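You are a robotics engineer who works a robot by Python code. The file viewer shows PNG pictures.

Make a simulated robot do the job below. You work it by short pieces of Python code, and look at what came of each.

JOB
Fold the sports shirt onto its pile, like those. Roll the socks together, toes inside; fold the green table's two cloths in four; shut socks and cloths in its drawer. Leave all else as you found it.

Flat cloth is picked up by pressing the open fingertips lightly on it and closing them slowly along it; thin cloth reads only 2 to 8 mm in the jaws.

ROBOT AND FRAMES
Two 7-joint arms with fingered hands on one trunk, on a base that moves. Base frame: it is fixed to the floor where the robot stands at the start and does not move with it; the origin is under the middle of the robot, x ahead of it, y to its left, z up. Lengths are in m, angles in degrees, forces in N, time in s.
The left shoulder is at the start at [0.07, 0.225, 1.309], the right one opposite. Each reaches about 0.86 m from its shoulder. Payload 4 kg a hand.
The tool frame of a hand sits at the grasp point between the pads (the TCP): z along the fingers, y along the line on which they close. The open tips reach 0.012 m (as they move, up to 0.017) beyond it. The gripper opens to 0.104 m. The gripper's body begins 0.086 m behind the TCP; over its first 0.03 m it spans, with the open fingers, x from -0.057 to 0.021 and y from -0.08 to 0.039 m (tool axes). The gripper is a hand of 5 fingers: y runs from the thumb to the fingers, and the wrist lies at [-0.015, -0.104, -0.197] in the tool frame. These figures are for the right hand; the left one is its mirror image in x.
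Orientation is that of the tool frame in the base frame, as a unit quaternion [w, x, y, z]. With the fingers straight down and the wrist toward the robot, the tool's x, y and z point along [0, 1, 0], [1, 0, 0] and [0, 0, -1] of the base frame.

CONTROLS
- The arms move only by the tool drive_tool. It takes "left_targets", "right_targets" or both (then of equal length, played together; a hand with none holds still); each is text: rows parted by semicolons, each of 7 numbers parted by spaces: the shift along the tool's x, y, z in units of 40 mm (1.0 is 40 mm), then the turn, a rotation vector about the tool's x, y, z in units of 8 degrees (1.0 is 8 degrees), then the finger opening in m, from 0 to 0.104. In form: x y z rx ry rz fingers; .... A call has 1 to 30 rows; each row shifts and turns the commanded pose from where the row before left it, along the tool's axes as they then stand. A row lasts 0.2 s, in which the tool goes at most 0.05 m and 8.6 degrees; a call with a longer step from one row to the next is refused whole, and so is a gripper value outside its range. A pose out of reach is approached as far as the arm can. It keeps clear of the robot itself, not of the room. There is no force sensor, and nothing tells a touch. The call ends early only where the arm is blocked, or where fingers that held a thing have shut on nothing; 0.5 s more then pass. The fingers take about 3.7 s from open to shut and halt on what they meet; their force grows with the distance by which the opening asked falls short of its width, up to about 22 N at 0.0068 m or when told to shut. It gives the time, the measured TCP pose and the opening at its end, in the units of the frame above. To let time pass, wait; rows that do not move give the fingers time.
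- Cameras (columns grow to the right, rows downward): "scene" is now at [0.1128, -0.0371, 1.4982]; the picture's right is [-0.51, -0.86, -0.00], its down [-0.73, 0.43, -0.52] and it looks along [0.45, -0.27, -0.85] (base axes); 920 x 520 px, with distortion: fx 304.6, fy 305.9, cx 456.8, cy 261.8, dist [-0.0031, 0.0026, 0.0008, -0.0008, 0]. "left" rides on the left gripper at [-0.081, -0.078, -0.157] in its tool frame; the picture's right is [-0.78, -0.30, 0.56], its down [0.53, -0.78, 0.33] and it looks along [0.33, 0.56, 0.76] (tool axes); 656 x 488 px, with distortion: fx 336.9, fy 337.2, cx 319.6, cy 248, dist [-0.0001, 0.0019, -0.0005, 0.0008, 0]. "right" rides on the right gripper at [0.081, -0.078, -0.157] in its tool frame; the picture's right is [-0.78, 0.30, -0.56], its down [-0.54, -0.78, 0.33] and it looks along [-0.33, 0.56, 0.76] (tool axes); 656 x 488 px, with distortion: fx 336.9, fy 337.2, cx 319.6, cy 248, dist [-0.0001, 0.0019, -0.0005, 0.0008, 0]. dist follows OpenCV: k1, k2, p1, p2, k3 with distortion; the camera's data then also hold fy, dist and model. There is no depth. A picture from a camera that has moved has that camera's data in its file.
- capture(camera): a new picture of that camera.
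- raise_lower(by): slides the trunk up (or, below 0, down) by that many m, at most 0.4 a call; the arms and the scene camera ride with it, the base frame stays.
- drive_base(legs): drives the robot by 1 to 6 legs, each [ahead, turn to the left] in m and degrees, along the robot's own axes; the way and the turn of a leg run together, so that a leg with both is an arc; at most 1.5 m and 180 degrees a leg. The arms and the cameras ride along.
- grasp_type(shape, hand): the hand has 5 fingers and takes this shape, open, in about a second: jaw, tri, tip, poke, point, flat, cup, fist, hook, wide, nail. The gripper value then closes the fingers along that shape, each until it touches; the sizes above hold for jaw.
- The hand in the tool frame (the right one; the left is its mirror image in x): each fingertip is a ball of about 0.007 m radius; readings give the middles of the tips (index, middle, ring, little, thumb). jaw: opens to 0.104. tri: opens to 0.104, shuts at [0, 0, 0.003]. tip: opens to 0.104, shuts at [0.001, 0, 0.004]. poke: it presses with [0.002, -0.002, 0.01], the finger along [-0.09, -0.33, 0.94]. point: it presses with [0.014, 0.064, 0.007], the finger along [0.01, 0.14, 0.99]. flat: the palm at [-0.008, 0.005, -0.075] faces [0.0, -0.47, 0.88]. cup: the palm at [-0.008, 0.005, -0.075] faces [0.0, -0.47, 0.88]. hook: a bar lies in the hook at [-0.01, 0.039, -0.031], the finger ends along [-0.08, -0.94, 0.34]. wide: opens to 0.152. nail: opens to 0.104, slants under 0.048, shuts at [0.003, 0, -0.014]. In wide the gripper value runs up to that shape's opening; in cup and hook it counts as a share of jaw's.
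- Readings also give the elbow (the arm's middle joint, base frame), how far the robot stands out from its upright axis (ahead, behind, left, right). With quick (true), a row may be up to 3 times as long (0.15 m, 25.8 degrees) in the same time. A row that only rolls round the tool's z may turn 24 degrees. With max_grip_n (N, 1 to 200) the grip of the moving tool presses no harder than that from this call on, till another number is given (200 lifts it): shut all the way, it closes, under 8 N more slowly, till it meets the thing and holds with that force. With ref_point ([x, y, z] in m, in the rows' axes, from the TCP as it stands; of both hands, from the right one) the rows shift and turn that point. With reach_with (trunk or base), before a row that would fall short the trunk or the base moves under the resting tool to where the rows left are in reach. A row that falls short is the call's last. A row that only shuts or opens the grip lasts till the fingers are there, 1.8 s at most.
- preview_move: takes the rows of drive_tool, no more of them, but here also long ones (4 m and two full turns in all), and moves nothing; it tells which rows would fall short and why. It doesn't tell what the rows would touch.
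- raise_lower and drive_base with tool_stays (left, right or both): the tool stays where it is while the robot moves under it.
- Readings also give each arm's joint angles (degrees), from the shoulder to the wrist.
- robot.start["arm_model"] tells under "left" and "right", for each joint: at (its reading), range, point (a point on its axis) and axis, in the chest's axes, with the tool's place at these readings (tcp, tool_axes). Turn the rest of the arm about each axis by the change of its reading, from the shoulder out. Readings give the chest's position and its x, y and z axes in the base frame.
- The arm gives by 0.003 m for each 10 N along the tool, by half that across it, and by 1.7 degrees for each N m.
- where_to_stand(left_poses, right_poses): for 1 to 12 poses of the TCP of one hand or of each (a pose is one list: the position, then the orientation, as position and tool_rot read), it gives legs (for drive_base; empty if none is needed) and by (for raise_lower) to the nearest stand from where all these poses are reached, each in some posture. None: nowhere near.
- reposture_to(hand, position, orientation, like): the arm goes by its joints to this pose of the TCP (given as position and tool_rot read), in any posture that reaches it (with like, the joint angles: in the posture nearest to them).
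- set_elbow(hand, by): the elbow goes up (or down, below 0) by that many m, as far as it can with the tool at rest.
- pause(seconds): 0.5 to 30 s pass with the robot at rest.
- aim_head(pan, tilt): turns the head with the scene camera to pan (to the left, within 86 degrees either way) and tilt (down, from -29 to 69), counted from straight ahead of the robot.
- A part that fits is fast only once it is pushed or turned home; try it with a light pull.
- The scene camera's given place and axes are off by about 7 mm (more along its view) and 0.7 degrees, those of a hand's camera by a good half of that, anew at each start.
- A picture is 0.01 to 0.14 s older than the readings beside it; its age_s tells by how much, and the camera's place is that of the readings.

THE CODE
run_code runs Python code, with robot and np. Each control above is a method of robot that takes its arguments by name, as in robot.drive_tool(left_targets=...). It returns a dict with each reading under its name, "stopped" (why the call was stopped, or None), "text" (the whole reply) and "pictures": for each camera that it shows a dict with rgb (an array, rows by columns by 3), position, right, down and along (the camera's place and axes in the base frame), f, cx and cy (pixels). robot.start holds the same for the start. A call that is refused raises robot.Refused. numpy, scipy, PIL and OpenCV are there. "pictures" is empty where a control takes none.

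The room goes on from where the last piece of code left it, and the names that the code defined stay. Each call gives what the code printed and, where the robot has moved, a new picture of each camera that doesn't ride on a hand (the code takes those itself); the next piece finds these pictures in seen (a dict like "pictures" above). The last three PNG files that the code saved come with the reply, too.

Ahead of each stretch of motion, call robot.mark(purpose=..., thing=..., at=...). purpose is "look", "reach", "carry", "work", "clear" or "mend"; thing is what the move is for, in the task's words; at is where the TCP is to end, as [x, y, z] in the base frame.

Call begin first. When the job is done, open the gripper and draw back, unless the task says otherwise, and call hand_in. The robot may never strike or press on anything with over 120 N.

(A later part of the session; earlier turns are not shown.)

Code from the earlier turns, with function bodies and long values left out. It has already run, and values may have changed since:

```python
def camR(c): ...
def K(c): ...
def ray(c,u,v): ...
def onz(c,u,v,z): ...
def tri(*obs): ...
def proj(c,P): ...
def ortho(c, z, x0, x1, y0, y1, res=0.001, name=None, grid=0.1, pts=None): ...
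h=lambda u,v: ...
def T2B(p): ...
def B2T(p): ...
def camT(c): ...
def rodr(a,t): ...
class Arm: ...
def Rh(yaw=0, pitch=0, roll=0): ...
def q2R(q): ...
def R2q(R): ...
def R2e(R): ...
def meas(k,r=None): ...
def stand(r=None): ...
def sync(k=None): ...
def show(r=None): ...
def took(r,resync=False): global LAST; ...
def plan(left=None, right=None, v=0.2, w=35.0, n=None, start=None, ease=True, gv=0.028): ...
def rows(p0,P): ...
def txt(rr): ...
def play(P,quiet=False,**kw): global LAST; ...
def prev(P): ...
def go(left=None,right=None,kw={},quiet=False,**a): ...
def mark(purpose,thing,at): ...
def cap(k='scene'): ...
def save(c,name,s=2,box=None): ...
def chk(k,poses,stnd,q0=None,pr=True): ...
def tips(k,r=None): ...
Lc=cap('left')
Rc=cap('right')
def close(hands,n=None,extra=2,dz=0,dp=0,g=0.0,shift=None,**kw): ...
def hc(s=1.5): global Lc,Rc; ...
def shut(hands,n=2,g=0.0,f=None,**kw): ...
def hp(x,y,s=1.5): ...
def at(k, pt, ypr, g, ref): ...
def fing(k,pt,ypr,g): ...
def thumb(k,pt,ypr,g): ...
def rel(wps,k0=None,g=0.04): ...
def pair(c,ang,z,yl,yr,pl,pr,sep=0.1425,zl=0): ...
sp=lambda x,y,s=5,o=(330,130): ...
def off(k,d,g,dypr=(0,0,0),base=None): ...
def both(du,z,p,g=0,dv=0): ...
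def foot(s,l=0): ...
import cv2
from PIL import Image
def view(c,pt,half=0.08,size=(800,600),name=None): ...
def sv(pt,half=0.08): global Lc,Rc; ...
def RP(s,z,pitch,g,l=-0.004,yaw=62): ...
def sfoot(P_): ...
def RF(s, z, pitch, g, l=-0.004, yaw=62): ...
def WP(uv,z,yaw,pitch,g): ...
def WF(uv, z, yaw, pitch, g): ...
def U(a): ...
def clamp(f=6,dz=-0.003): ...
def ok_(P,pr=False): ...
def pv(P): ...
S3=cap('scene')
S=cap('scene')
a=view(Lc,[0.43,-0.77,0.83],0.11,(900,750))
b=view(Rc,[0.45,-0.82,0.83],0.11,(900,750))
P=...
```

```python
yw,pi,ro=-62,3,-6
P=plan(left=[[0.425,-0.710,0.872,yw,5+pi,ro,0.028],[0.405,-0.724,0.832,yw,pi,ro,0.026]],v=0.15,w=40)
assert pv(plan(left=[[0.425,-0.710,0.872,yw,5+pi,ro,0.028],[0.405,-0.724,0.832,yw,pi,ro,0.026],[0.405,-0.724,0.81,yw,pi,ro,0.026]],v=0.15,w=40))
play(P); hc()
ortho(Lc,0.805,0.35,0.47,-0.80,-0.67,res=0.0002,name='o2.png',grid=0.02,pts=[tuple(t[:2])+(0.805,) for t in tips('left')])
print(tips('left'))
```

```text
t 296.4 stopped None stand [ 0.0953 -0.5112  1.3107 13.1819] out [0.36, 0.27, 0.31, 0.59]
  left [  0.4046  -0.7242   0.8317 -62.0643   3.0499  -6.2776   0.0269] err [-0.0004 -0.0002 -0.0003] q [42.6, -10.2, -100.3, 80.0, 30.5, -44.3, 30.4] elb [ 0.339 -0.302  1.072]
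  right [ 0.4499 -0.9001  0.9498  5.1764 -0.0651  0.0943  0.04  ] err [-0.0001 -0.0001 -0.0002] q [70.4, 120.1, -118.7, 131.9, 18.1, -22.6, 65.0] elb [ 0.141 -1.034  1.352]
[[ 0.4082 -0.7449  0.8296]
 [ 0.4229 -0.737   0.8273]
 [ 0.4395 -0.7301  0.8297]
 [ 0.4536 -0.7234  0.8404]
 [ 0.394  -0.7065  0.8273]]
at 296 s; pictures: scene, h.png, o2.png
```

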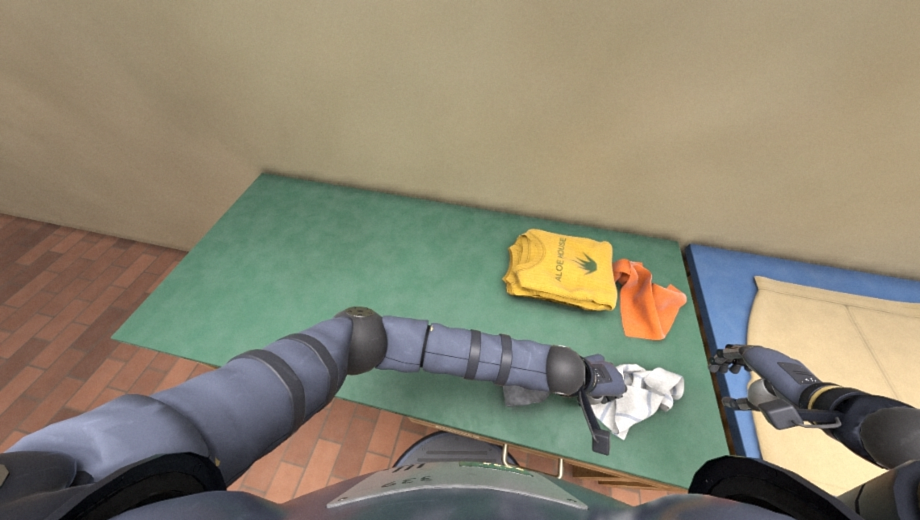

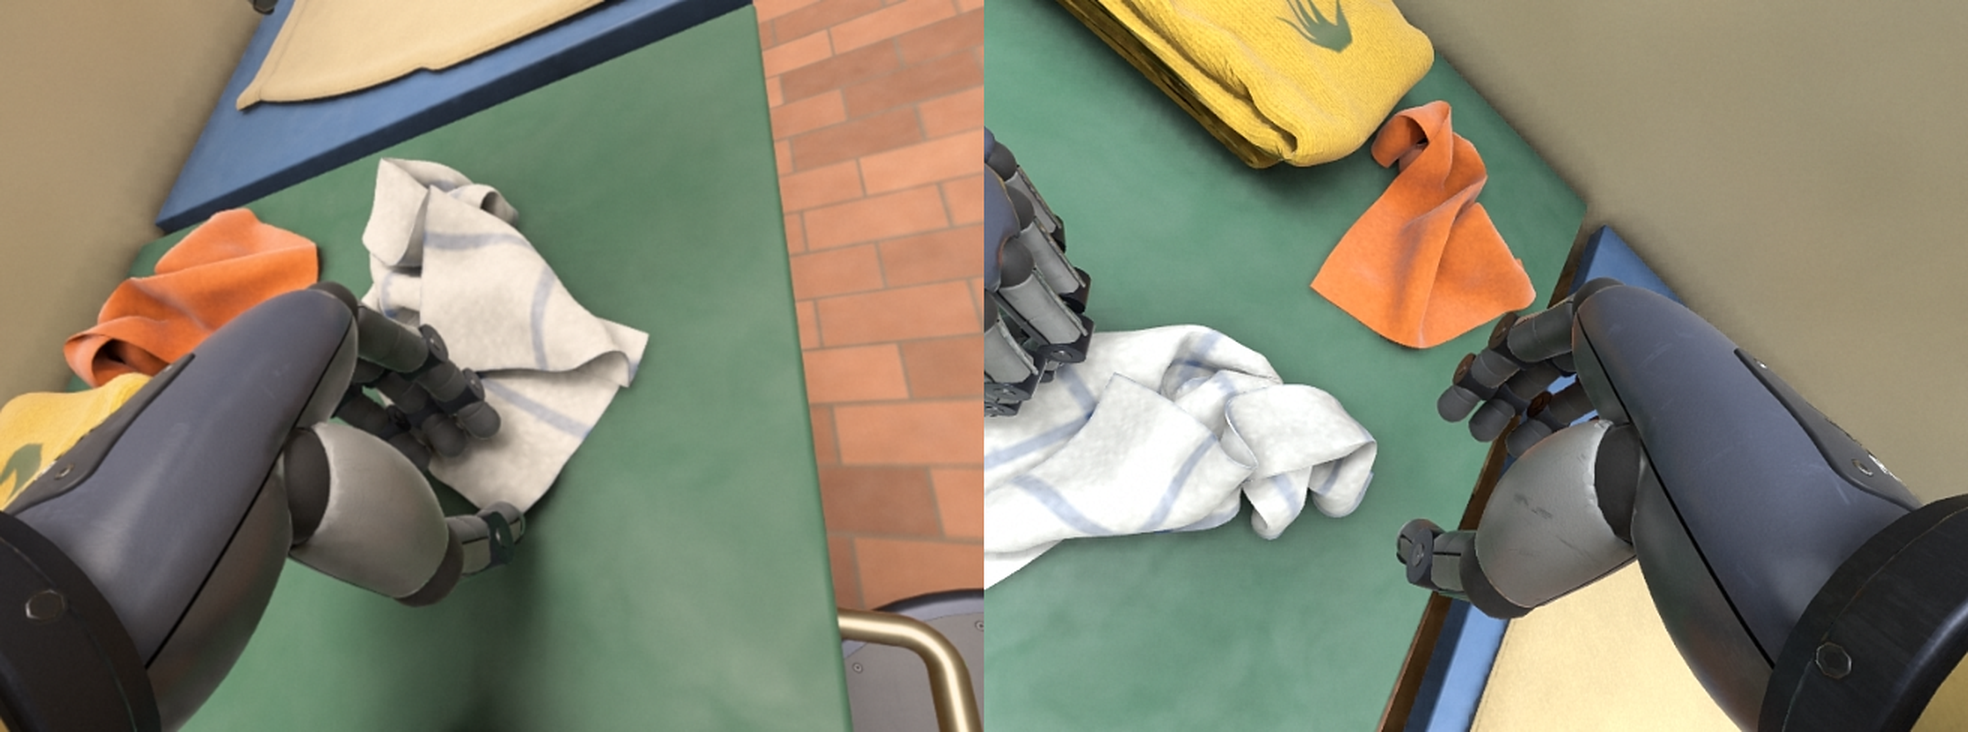

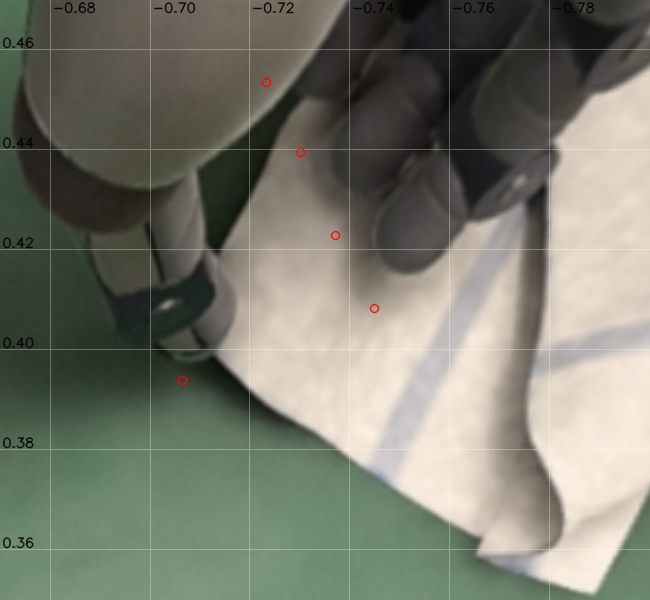

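```python
go(left=[[0.408,-0.722,0.8115,yw,1,ro,0.026]],v=0.06,quiet=True); print(meas('left'))
shut(['left'],n=2,f=7.5)
mark('carry','white cloth',[0.45,-0.66,0.96])
P=plan(left=[[0.412,-0.72,0.85,yw,3,ro,0],[0.45,-0.68,0.95,-60,15,0,0]],v=0.13); assert pv(P); play(P); hc()
```

```text
[  0.4082  -0.7226   0.8127 -62.0611   1.2599  -5.8091   0.027 ]
t 300.0 stopped None stand [ 0.0952 -0.5111  1.3104 13.1819] out [0.33, 0.27, 0.31, 0.59]
  left [  0.4081  -0.7222   0.813  -62.0611   1.2599  -5.8091   0.    ] err [ 0.0001 -0.0002  0.0015] q [36.9, -10.7, -95.3, 75.8, 29.9, -46.1, 22.2] elb [ 0.316 -0.311  1.053]
  right [ 0.4498 -0.9     0.9498  5.1763  0.0292  0.1594  0.04  ] err [-0.0002 -0.     -0.0002] q [70.3, 120.1, -118.6, 131.9, 18.2, -22.6, 65.0] elb [ 0.141 -1.034  1.352]
left tips [[-0.0072, 0.004, 0.0048], [0.0115, 0.0026, 0.003], [0.0276, -0.0003, -0.0003], [0.0421, 0.0017, -0.0115], [0.0012, -0.0085, 0.0042]]
t 302.1 stopped None stand [ 0.0954 -0.5114  1.3098 13.1769] out [0.37, 0.27, 0.31, 0.59]
  left [  0.4505  -0.6796   0.9503 -59.9282  14.8746   0.0947   0.    ] err [0.0005 0.0004 0.0003] q [41.4, 1.0, -85.4, 103.2, 21.5, -54.2, 26.4] elb [ 0.33  -0.239  1.063]
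  right [ 0.4498 -0.9002  0.9497  5.1763  0.0292  0.1594  0.04  ] err [-0.0002 -0.0002 -0.0003] q [70.1, 120.2, -118.4, 132.0, 18.3, -22.6, 64.9] elb [ 0.14  -1.034  1.352]
at 302 s; pictures: scene, h.png
```

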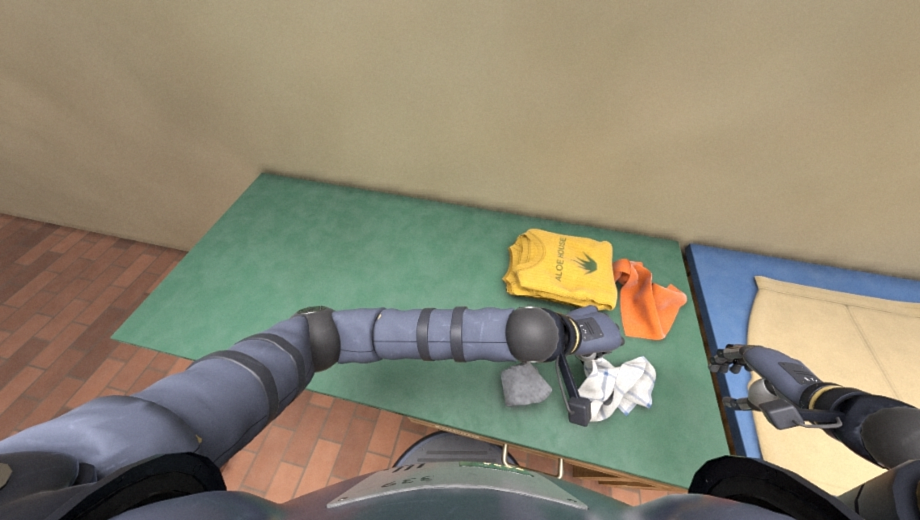

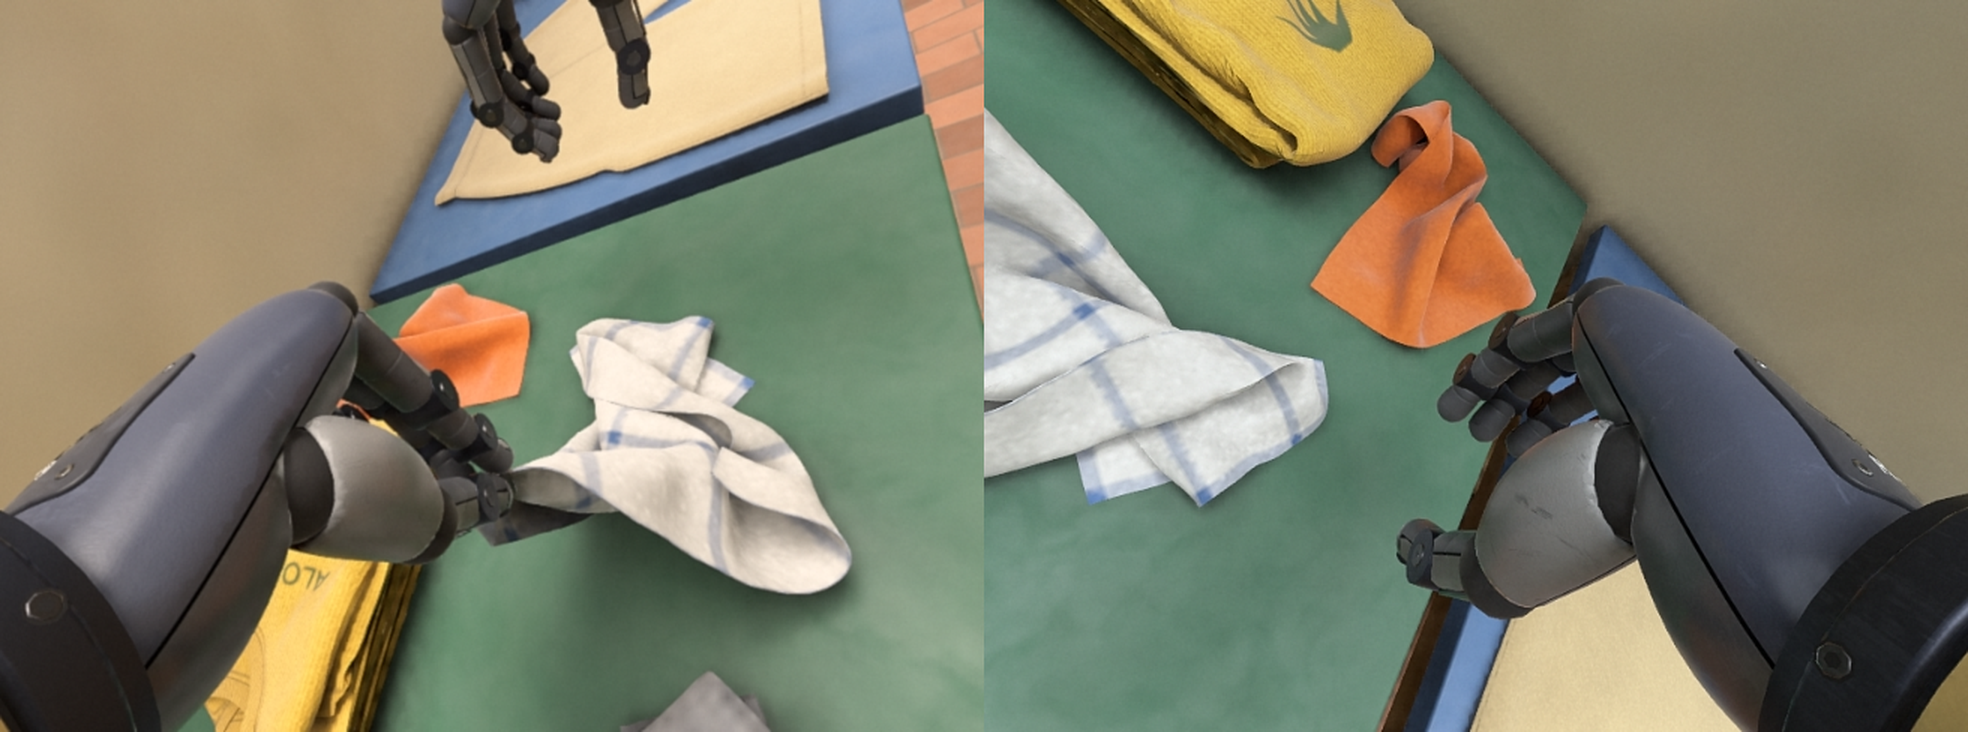

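```python
P=plan(left=[[0.49,-0.67,1.08,-60,35,0,0],[0.51,-0.61,1.20,-58,55,0,0]],right=[[0.49,-0.90,0.96,15,15,0,0.04],[0.53,-0.88,0.985,30,35,0,0.04]],v=0.18,w=40); assert pv(P); play(P); hc()
S=cap('scene')
a=view(Rc,[0.51,-0.62,1.02],0.22,(800,1000)); b=view(S,[0.51,-0.62,1.02],0.22,(800,1000))
Image.fromarray(np.hstack([a,b])).save('v.png')
```

```text
t 305.3 stopped None stand [ 0.0953 -0.5112  1.3105 13.1769] out [0.43, 0.27, 0.37, 0.59]
  left [  0.5107  -0.6097   1.1997 -58.221   55.0751   0.1666   0.    ] err [ 0.0007  0.0003 -0.0003] q [43.5, 15.9, -63.7, 124.2, 21.8, -31.9, 27.8] elb [ 0.318 -0.153  1.083]
  right [ 0.5303 -0.8801  0.9852 30.172  35.0931 -0.0702  0.04  ] err [ 0.0003 -0.0001  0.0002] q [105.2, 127.7, -139.4, 112.8, 0.5, 22.3, 55.1] elb [ 0.1   -1.017  1.246]
at 306 s; pictures: scene, h.png, v.png
```

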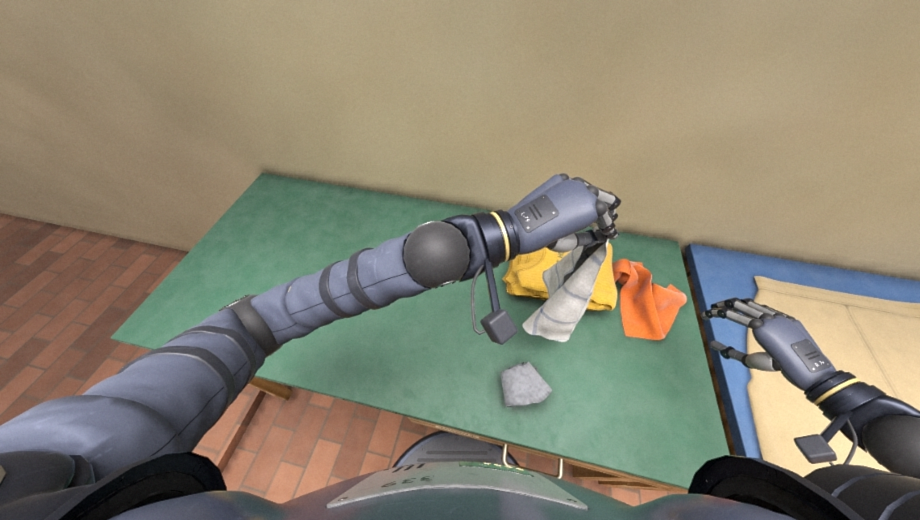

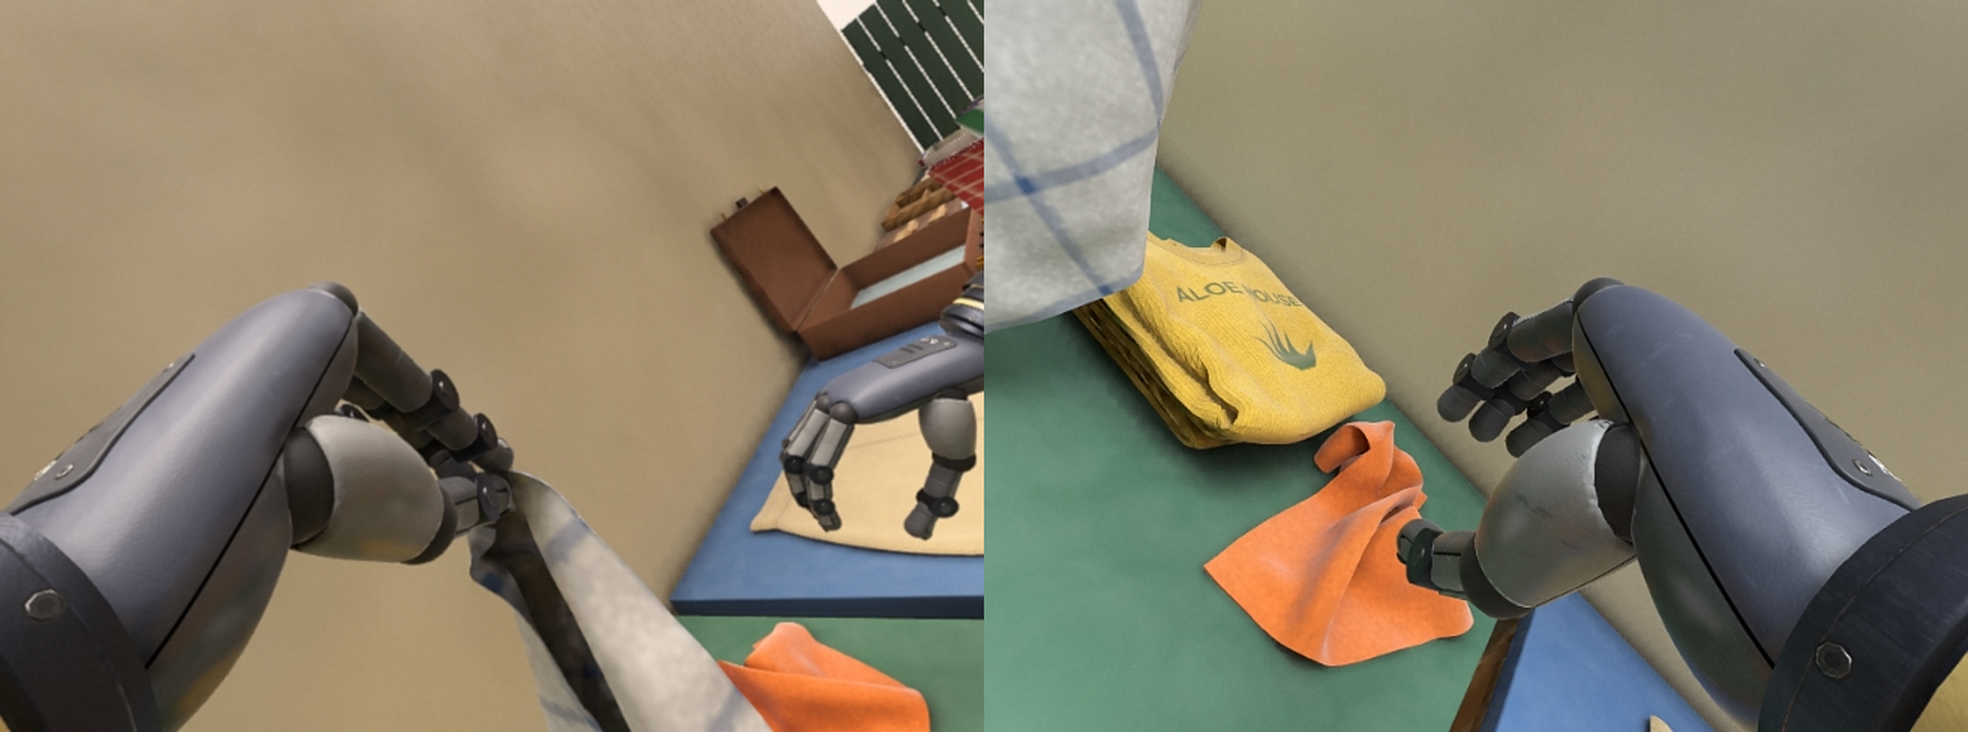

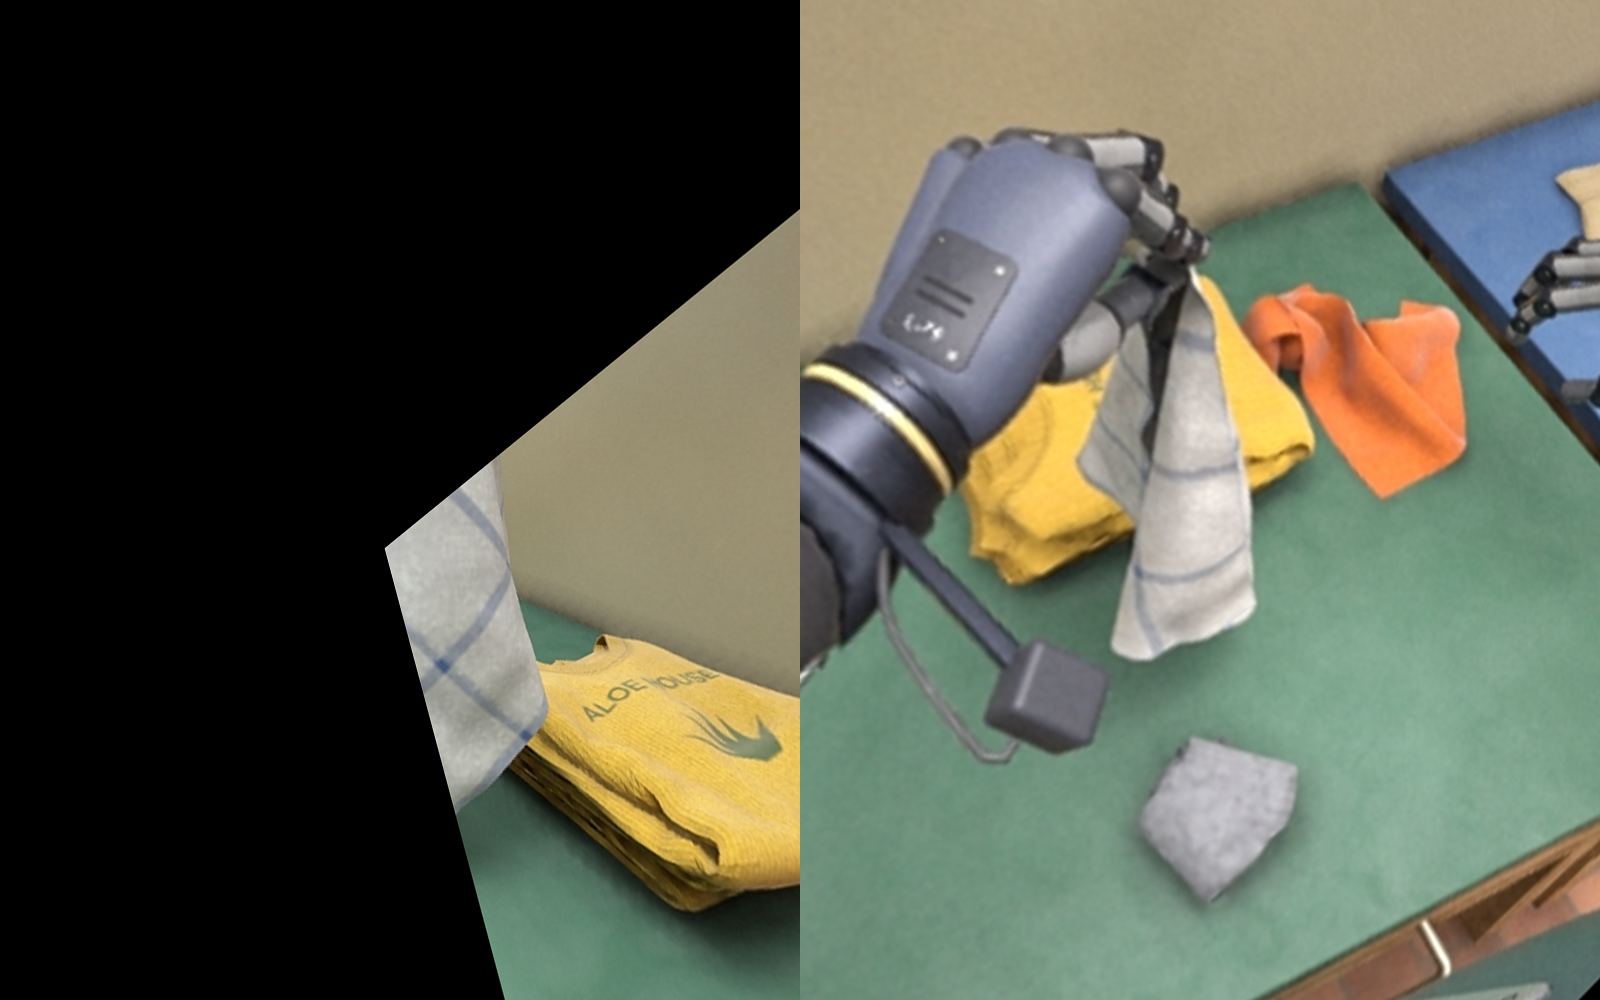

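```python
save(S,'s.png',8,box=(490,220,640,360))
def ray(c,px,py):
    p0=np.array(c['position']); p1=np.array(onz(c,px,py,p0[2]-0.3)); d=p1-p0; return p0,d/np.linalg.norm(d)
def onsph(c,px,py,ctr,R):
    p0,d=ray(c,px,py); o=p0-np.array(ctr); b=o@d; disc=b*b-(o@o-R*R)
    if disc<0: return None
    return np.round(p0+d*(-b+np.sqrt(disc)),3),np.round(p0+d*(-b-np.sqrt(disc)),3)
A=meas('left')[:3]
for R in (0.24,0.26): print(R,onsph(S,523,331,A,R),onsph(S,543,272,A,R),onsph(S,568,340,A,R+0.05),onsph(S,530,335,A,R+0.005))
```

```text
Traceback (most recent call last):
  File "code111", line 3, in ray
    p0=np.array(c['position']); p1=np.array(onz(c,px,py,p0[2]-0.3)); d=p1-p0; return p0,d/np.linalg.norm(d)
                                            ~~~^^^^^^^^^^^^^^^^^^^
  File "code3", line 12, in onz
    o,d=ray(c,u,v); return o+d*(z-o[2])/d[2]
        ~~~^^^^^^^
  File "code111", line 3, in ray
    p0=np.array(c['position']); p1=np.array(onz(c,px,py,p0[2]-0.3)); d=p1-p0; return p0,d/np.linalg.norm(d)
                                            ~~~^^^^^^^^^^^^^^^^^^^
  File "code3", line 12, in onz
    o,d=ray(c,u,v); return o+d*(z-o[2])/d[2]
        ~~~^^^^^^^
RecursionError: maximum recursion depth exceeded
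at 306 s; pictures: s.png
```

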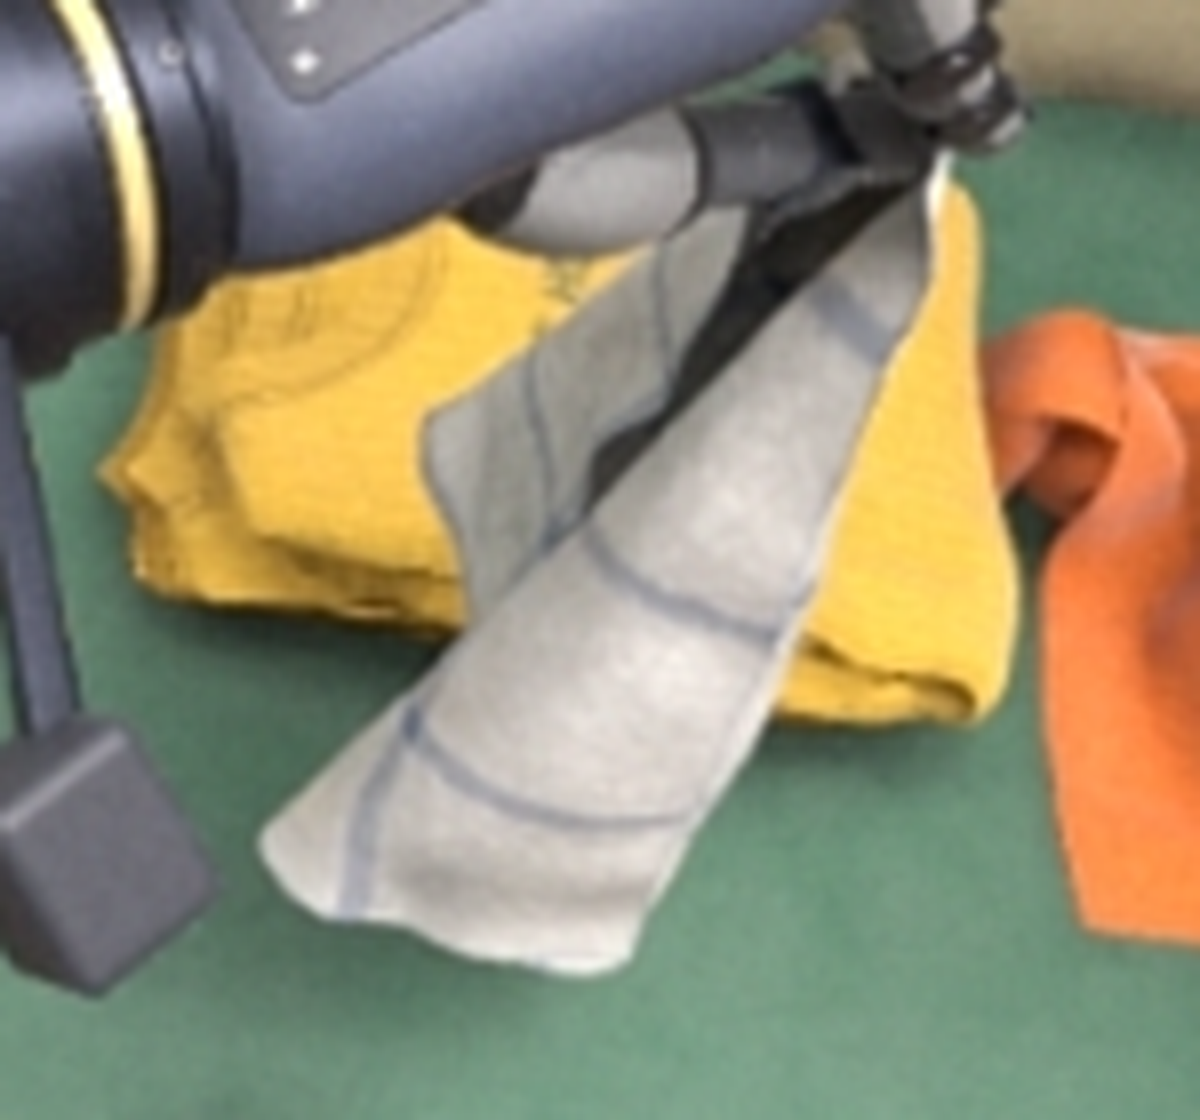

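```python
print({k:(v if k!='rgb' else None) for k,v in S.items()})
def ray(c,u,v):
    K=np.array([[c['f'],0,c['cx']],[0,c.get('fy',c['f']),c['cy']],[0,0,1.]])
    x,y=cv2.undistortPoints(np.array([[[u,v]]],float),K,np.array(c.get('dist',[0,0,0,0,0]),float))[0,0]
    d=x*np.array(c['right'])+y*np.array(c['down'])+np.array(c['along'])
    return np.array(c['position'],float),d/np.linalg.norm(d)
print(onz(S3,178,392,0))
A=meas('left')[:3]
for R in (0.23,0.25): print(R,'B',onsph(S,569,340.5,A,R),'D',onsph(S,543,272,A,R),'fold',onsph(S,522.5,326,A,R+0.015))
for px,py,R in ((577,322,0.175),(587.5,299,0.11)): print(onsph(S,px,py,A,R))
```

```text
{'position': array([ 0.219 , -0.4823,  1.5044]), 'right': array([ 0.2297, -0.9732, -0.0002]), 'down': array([-0.7974, -0.1881, -0.5734]), 'along': array([ 0.558 ,  0.1319, -0.8193]), 'f': 304.6, 'cx': 456.8, 'cy': 261.8, 'fy': 305.9, 'dist': array([-0.0031,  0.0026,  0.0008, -0.0008,  0.    ]), 'model': 'radial', 'age_s': 0.04, 'rgb': None}
[-0.709   0.4097  0.    ]
0.23 B (array([ 0.458, -0.632,  0.977]), array([ 0.313, -0.542,  1.296])) D (array([ 0.588, -0.575,  0.986]), array([ 0.345, -0.514,  1.327])) fold (array([ 0.472, -0.55 ,  0.965]), array([ 0.313, -0.507,  1.303]))
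0.25 B (array([ 0.468, -0.639,  0.955]), array([ 0.303, -0.535,  1.318])) D (array([ 0.6  , -0.578,  0.968]), array([ 0.333, -0.511,  1.345])) fold (array([ 0.482, -0.553,  0.942]), array([ 0.303, -0.505,  1.326]))
(array([ 0.469, -0.629,  1.031]), array([ 0.352, -0.56 ,  1.253]))
(array([ 0.476, -0.624,  1.096]), array([ 0.404, -0.584,  1.21 ]))
at 306 s; pictures: none, as the robot has not moved
```

```python
for W in ([[0.50,-0.82,0.99,12,18,35,0.04],[0.452,-0.71,0.99,-8,0,72,0.036],[0.465,-0.625,0.975,-8,0,75,0.036]],
          [[0.50,-0.82,0.99,15,20,30,0.04],[0.47,-0.71,0.99,5,5,65,0.036],[0.465,-0.625,0.975,5,0,70,0.036]]):
    print(pv(plan(right=W,v=0.18,w=45)))
print(np.round(Rh(-8,0,75),2))
```

```text
True
True
[[ 0.04  0.99  0.13]
 [ 0.26 -0.14  0.96]
 [ 0.97  0.   -0.26]]
at 308 s; pictures: scene
```

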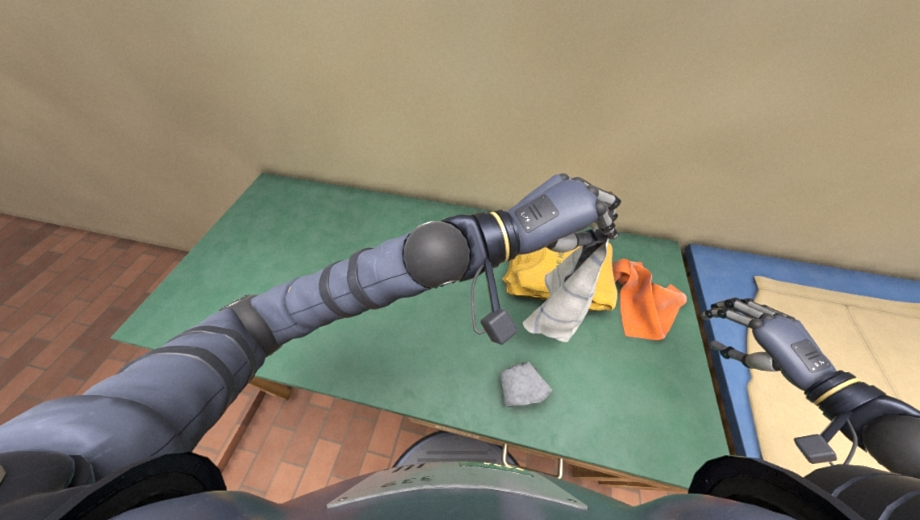

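```python
mark('reach','white cloth',[0.465,-0.625,0.975])
P=plan(right=[[0.50,-0.82,0.99,12,18,35,0.04],[0.452,-0.72,0.99,-6,0,72,0.036]],v=0.18,w=45); play(P); hc()
S=cap('scene'); save(S,'s.png',6,box=(490,220,690,380))
```

```text
t 311.0 stopped None stand [ 0.0951 -0.5113  1.31   13.1769] out [0.43, 0.27, 0.37, 0.62]
  left [  0.51    -0.61     1.1996 -58.1363  55.0343   0.0042   0.    ] err [ 0.     -0.     -0.0004] q [43.4, 15.7, -63.5, 124.3, 21.9, -32.2, 27.6] elb [ 0.317 -0.154  1.082]
  right [ 0.4515 -0.7198  0.9902 -5.81    0.1995 72.0795  0.0367] err [-0.0005  0.0002  0.0002] q [75.5, 97.9, -146.9, 121.1, 63.7, 44.6, 62.7] elb [ 0.253 -1.042  1.302]
at 312 s; pictures: scene, h.png, s.png
```

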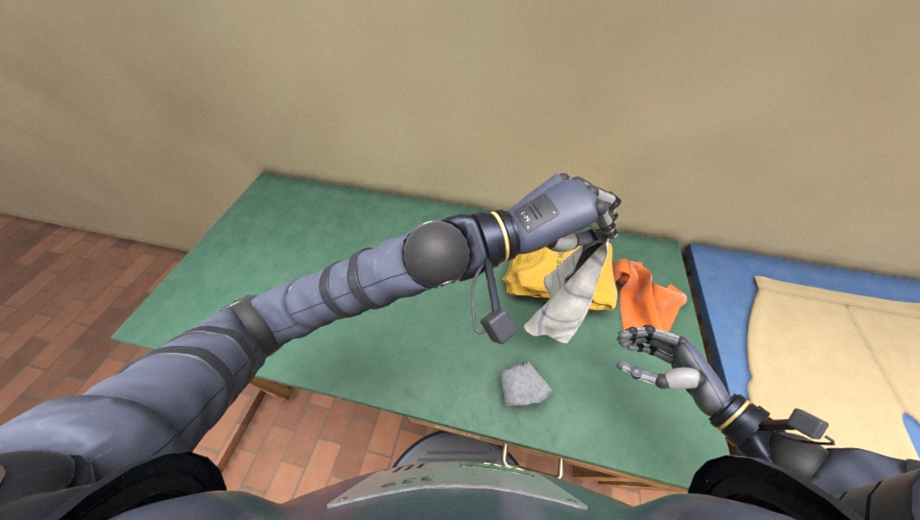

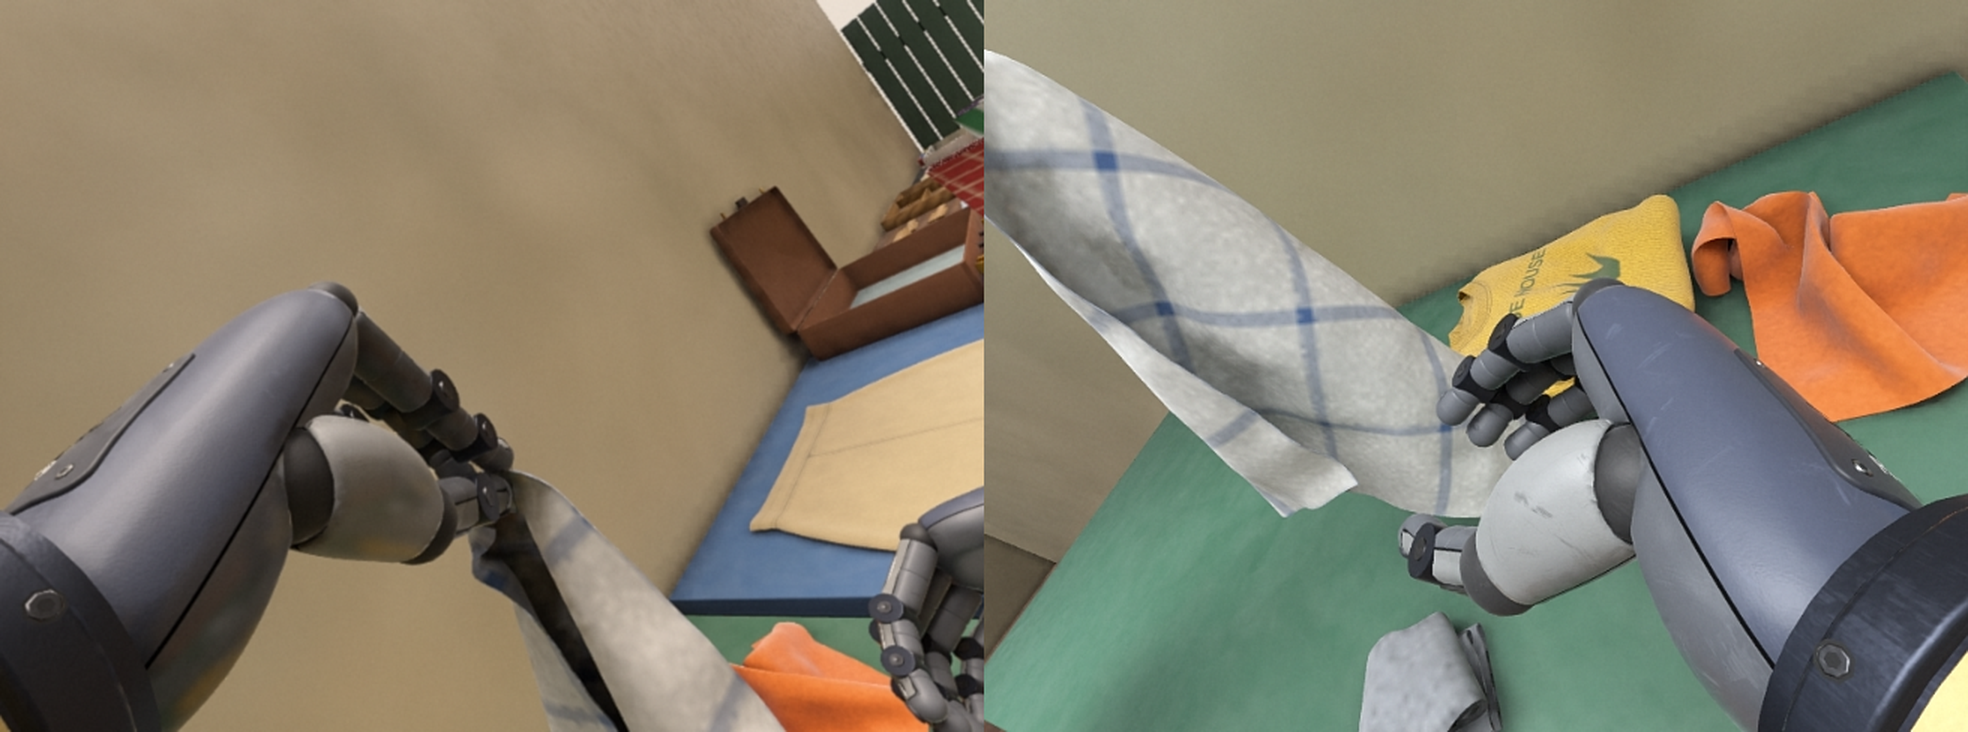

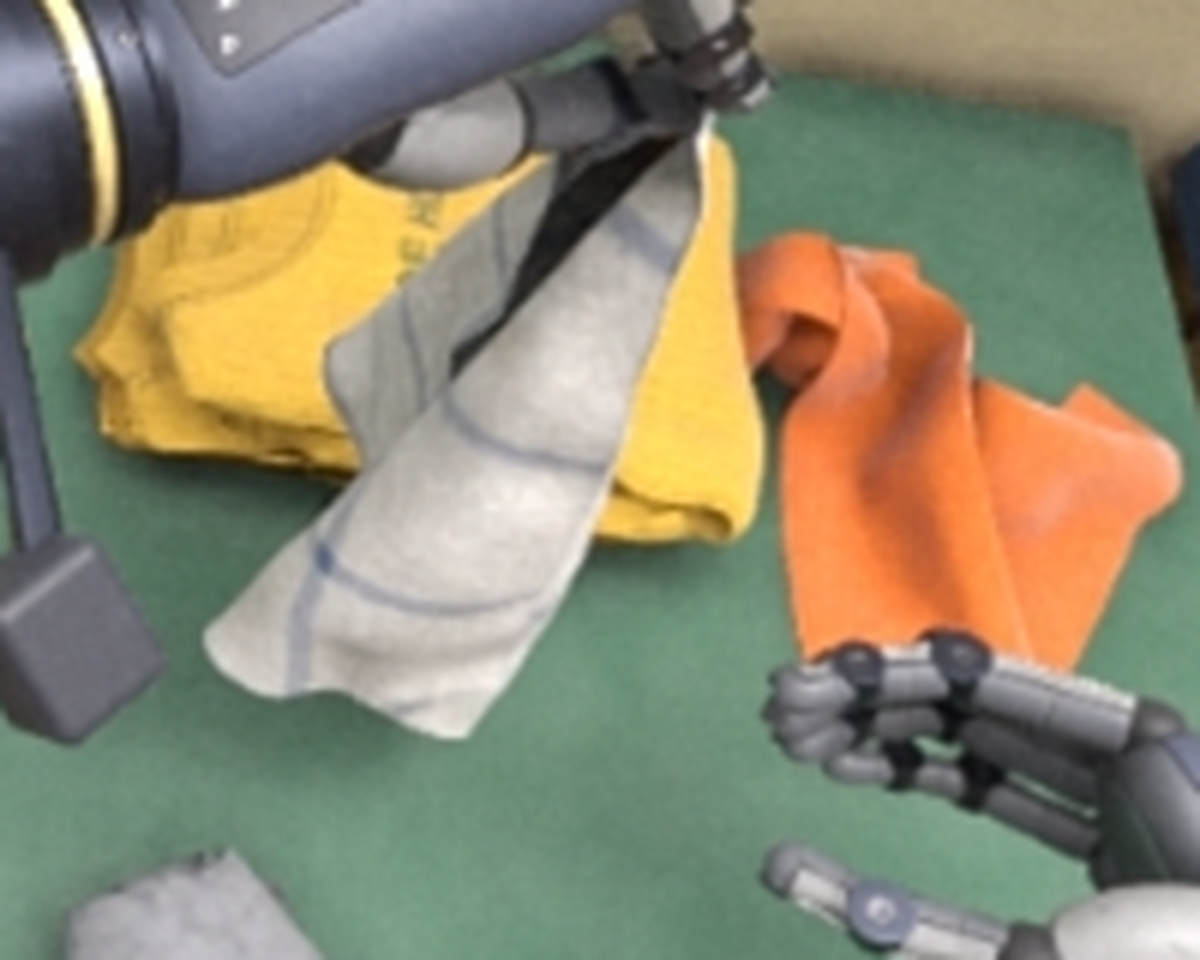

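```python
def sp(x,y,s=6,b=(490,220)): return (S,b[0]+x/s-0.5+0.5/s,b[1]+y/s-0.5+0.5/s)
print('B',tri(hp(1357,484),sp(468,738)))
print('edge line',tri(hp(1256,412),sp(556,594)))
print('BC line',tri(hp(1285,516),sp(296,695)))
print('index',tri(hp(1455,405),sp(797,688)),tips('right')[0]); print('thumb',tri(hp(1420,537),sp(787,868)),tips('right')[4])
R0=Rc; hc()
print(np.abs(R0['rgb'].astype(int)-Rc['rgb']).mean())
```

```text
B (array([ 0.4619, -0.6338,  0.9669]), [0.0041, 0.0041])
edge line (array([ 0.4693, -0.6344,  1.0357]), [0.0045, 0.0045])
BC line (array([ 0.4553, -0.5801,  0.9684]), [0.003, 0.003])
index (array([ 0.4786, -0.7158,  0.9976]), [0.0022, 0.0022]) [ 0.477  -0.7158  0.9947]
thumb (array([ 0.4257, -0.7119,  0.9927]), [0.0027, 0.0027]) [ 0.4258 -0.7139  0.9897]
4.288406512395042
at 313 s; pictures: h.png
```

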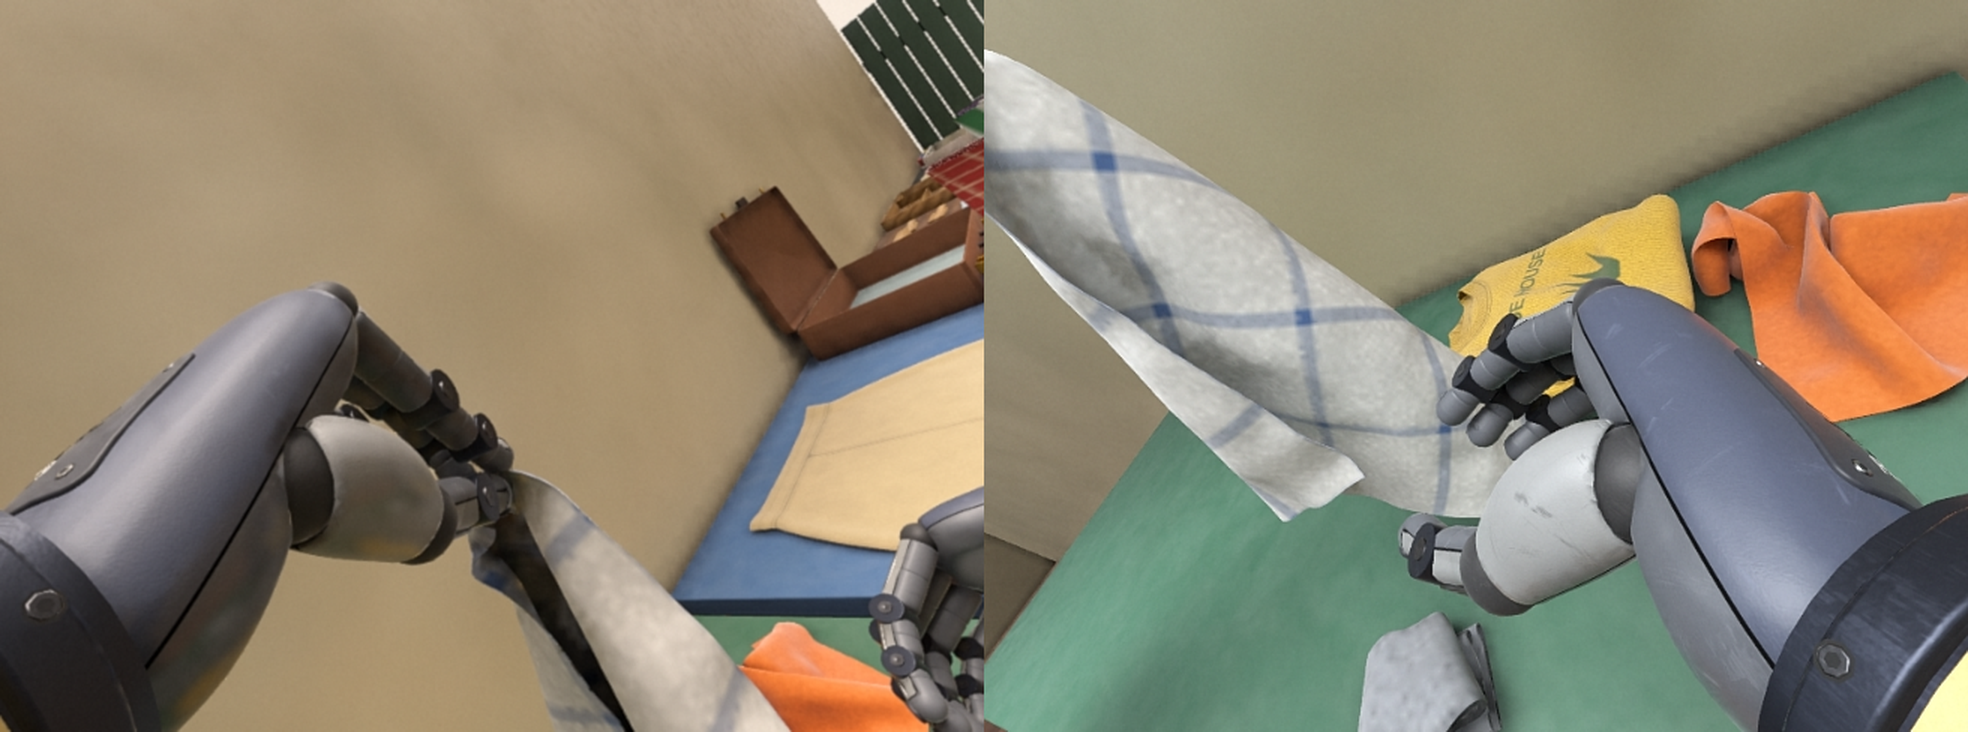

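```python
P=plan(right=[[0.462,-0.665,0.983,-4,0,76,0.036],[0.464,-0.621,0.980,-3,0,78,0.036]],v=0.1); assert pv(P); play(P); hc()
S=cap('scene'); save(S,'s.png',6,box=(490,220,690,380))
```

```text
t 315.1 stopped None stand [ 0.0955 -0.5111  1.3102 13.1769] out [0.43, 0.27, 0.37, 0.62]
  left [  0.5104  -0.6099   1.1995 -58.1363  55.0343   0.0042   0.    ] err [ 0.0004  0.0001 -0.0005] q [43.4, 15.7, -63.6, 124.3, 21.9, -32.1, 27.6] elb [ 0.317 -0.154  1.082]
  right [ 0.4637 -0.6207  0.9799 -3.0172 -0.0787 77.7613  0.0365] err [-0.0003  0.0003 -0.0001] q [52.0, 77.2, -125.9, 122.1, 83.4, 51.9, 46.4] elb [ 0.348 -1.01   1.246]
at 316 s; pictures: scene, h.png, s.png
```

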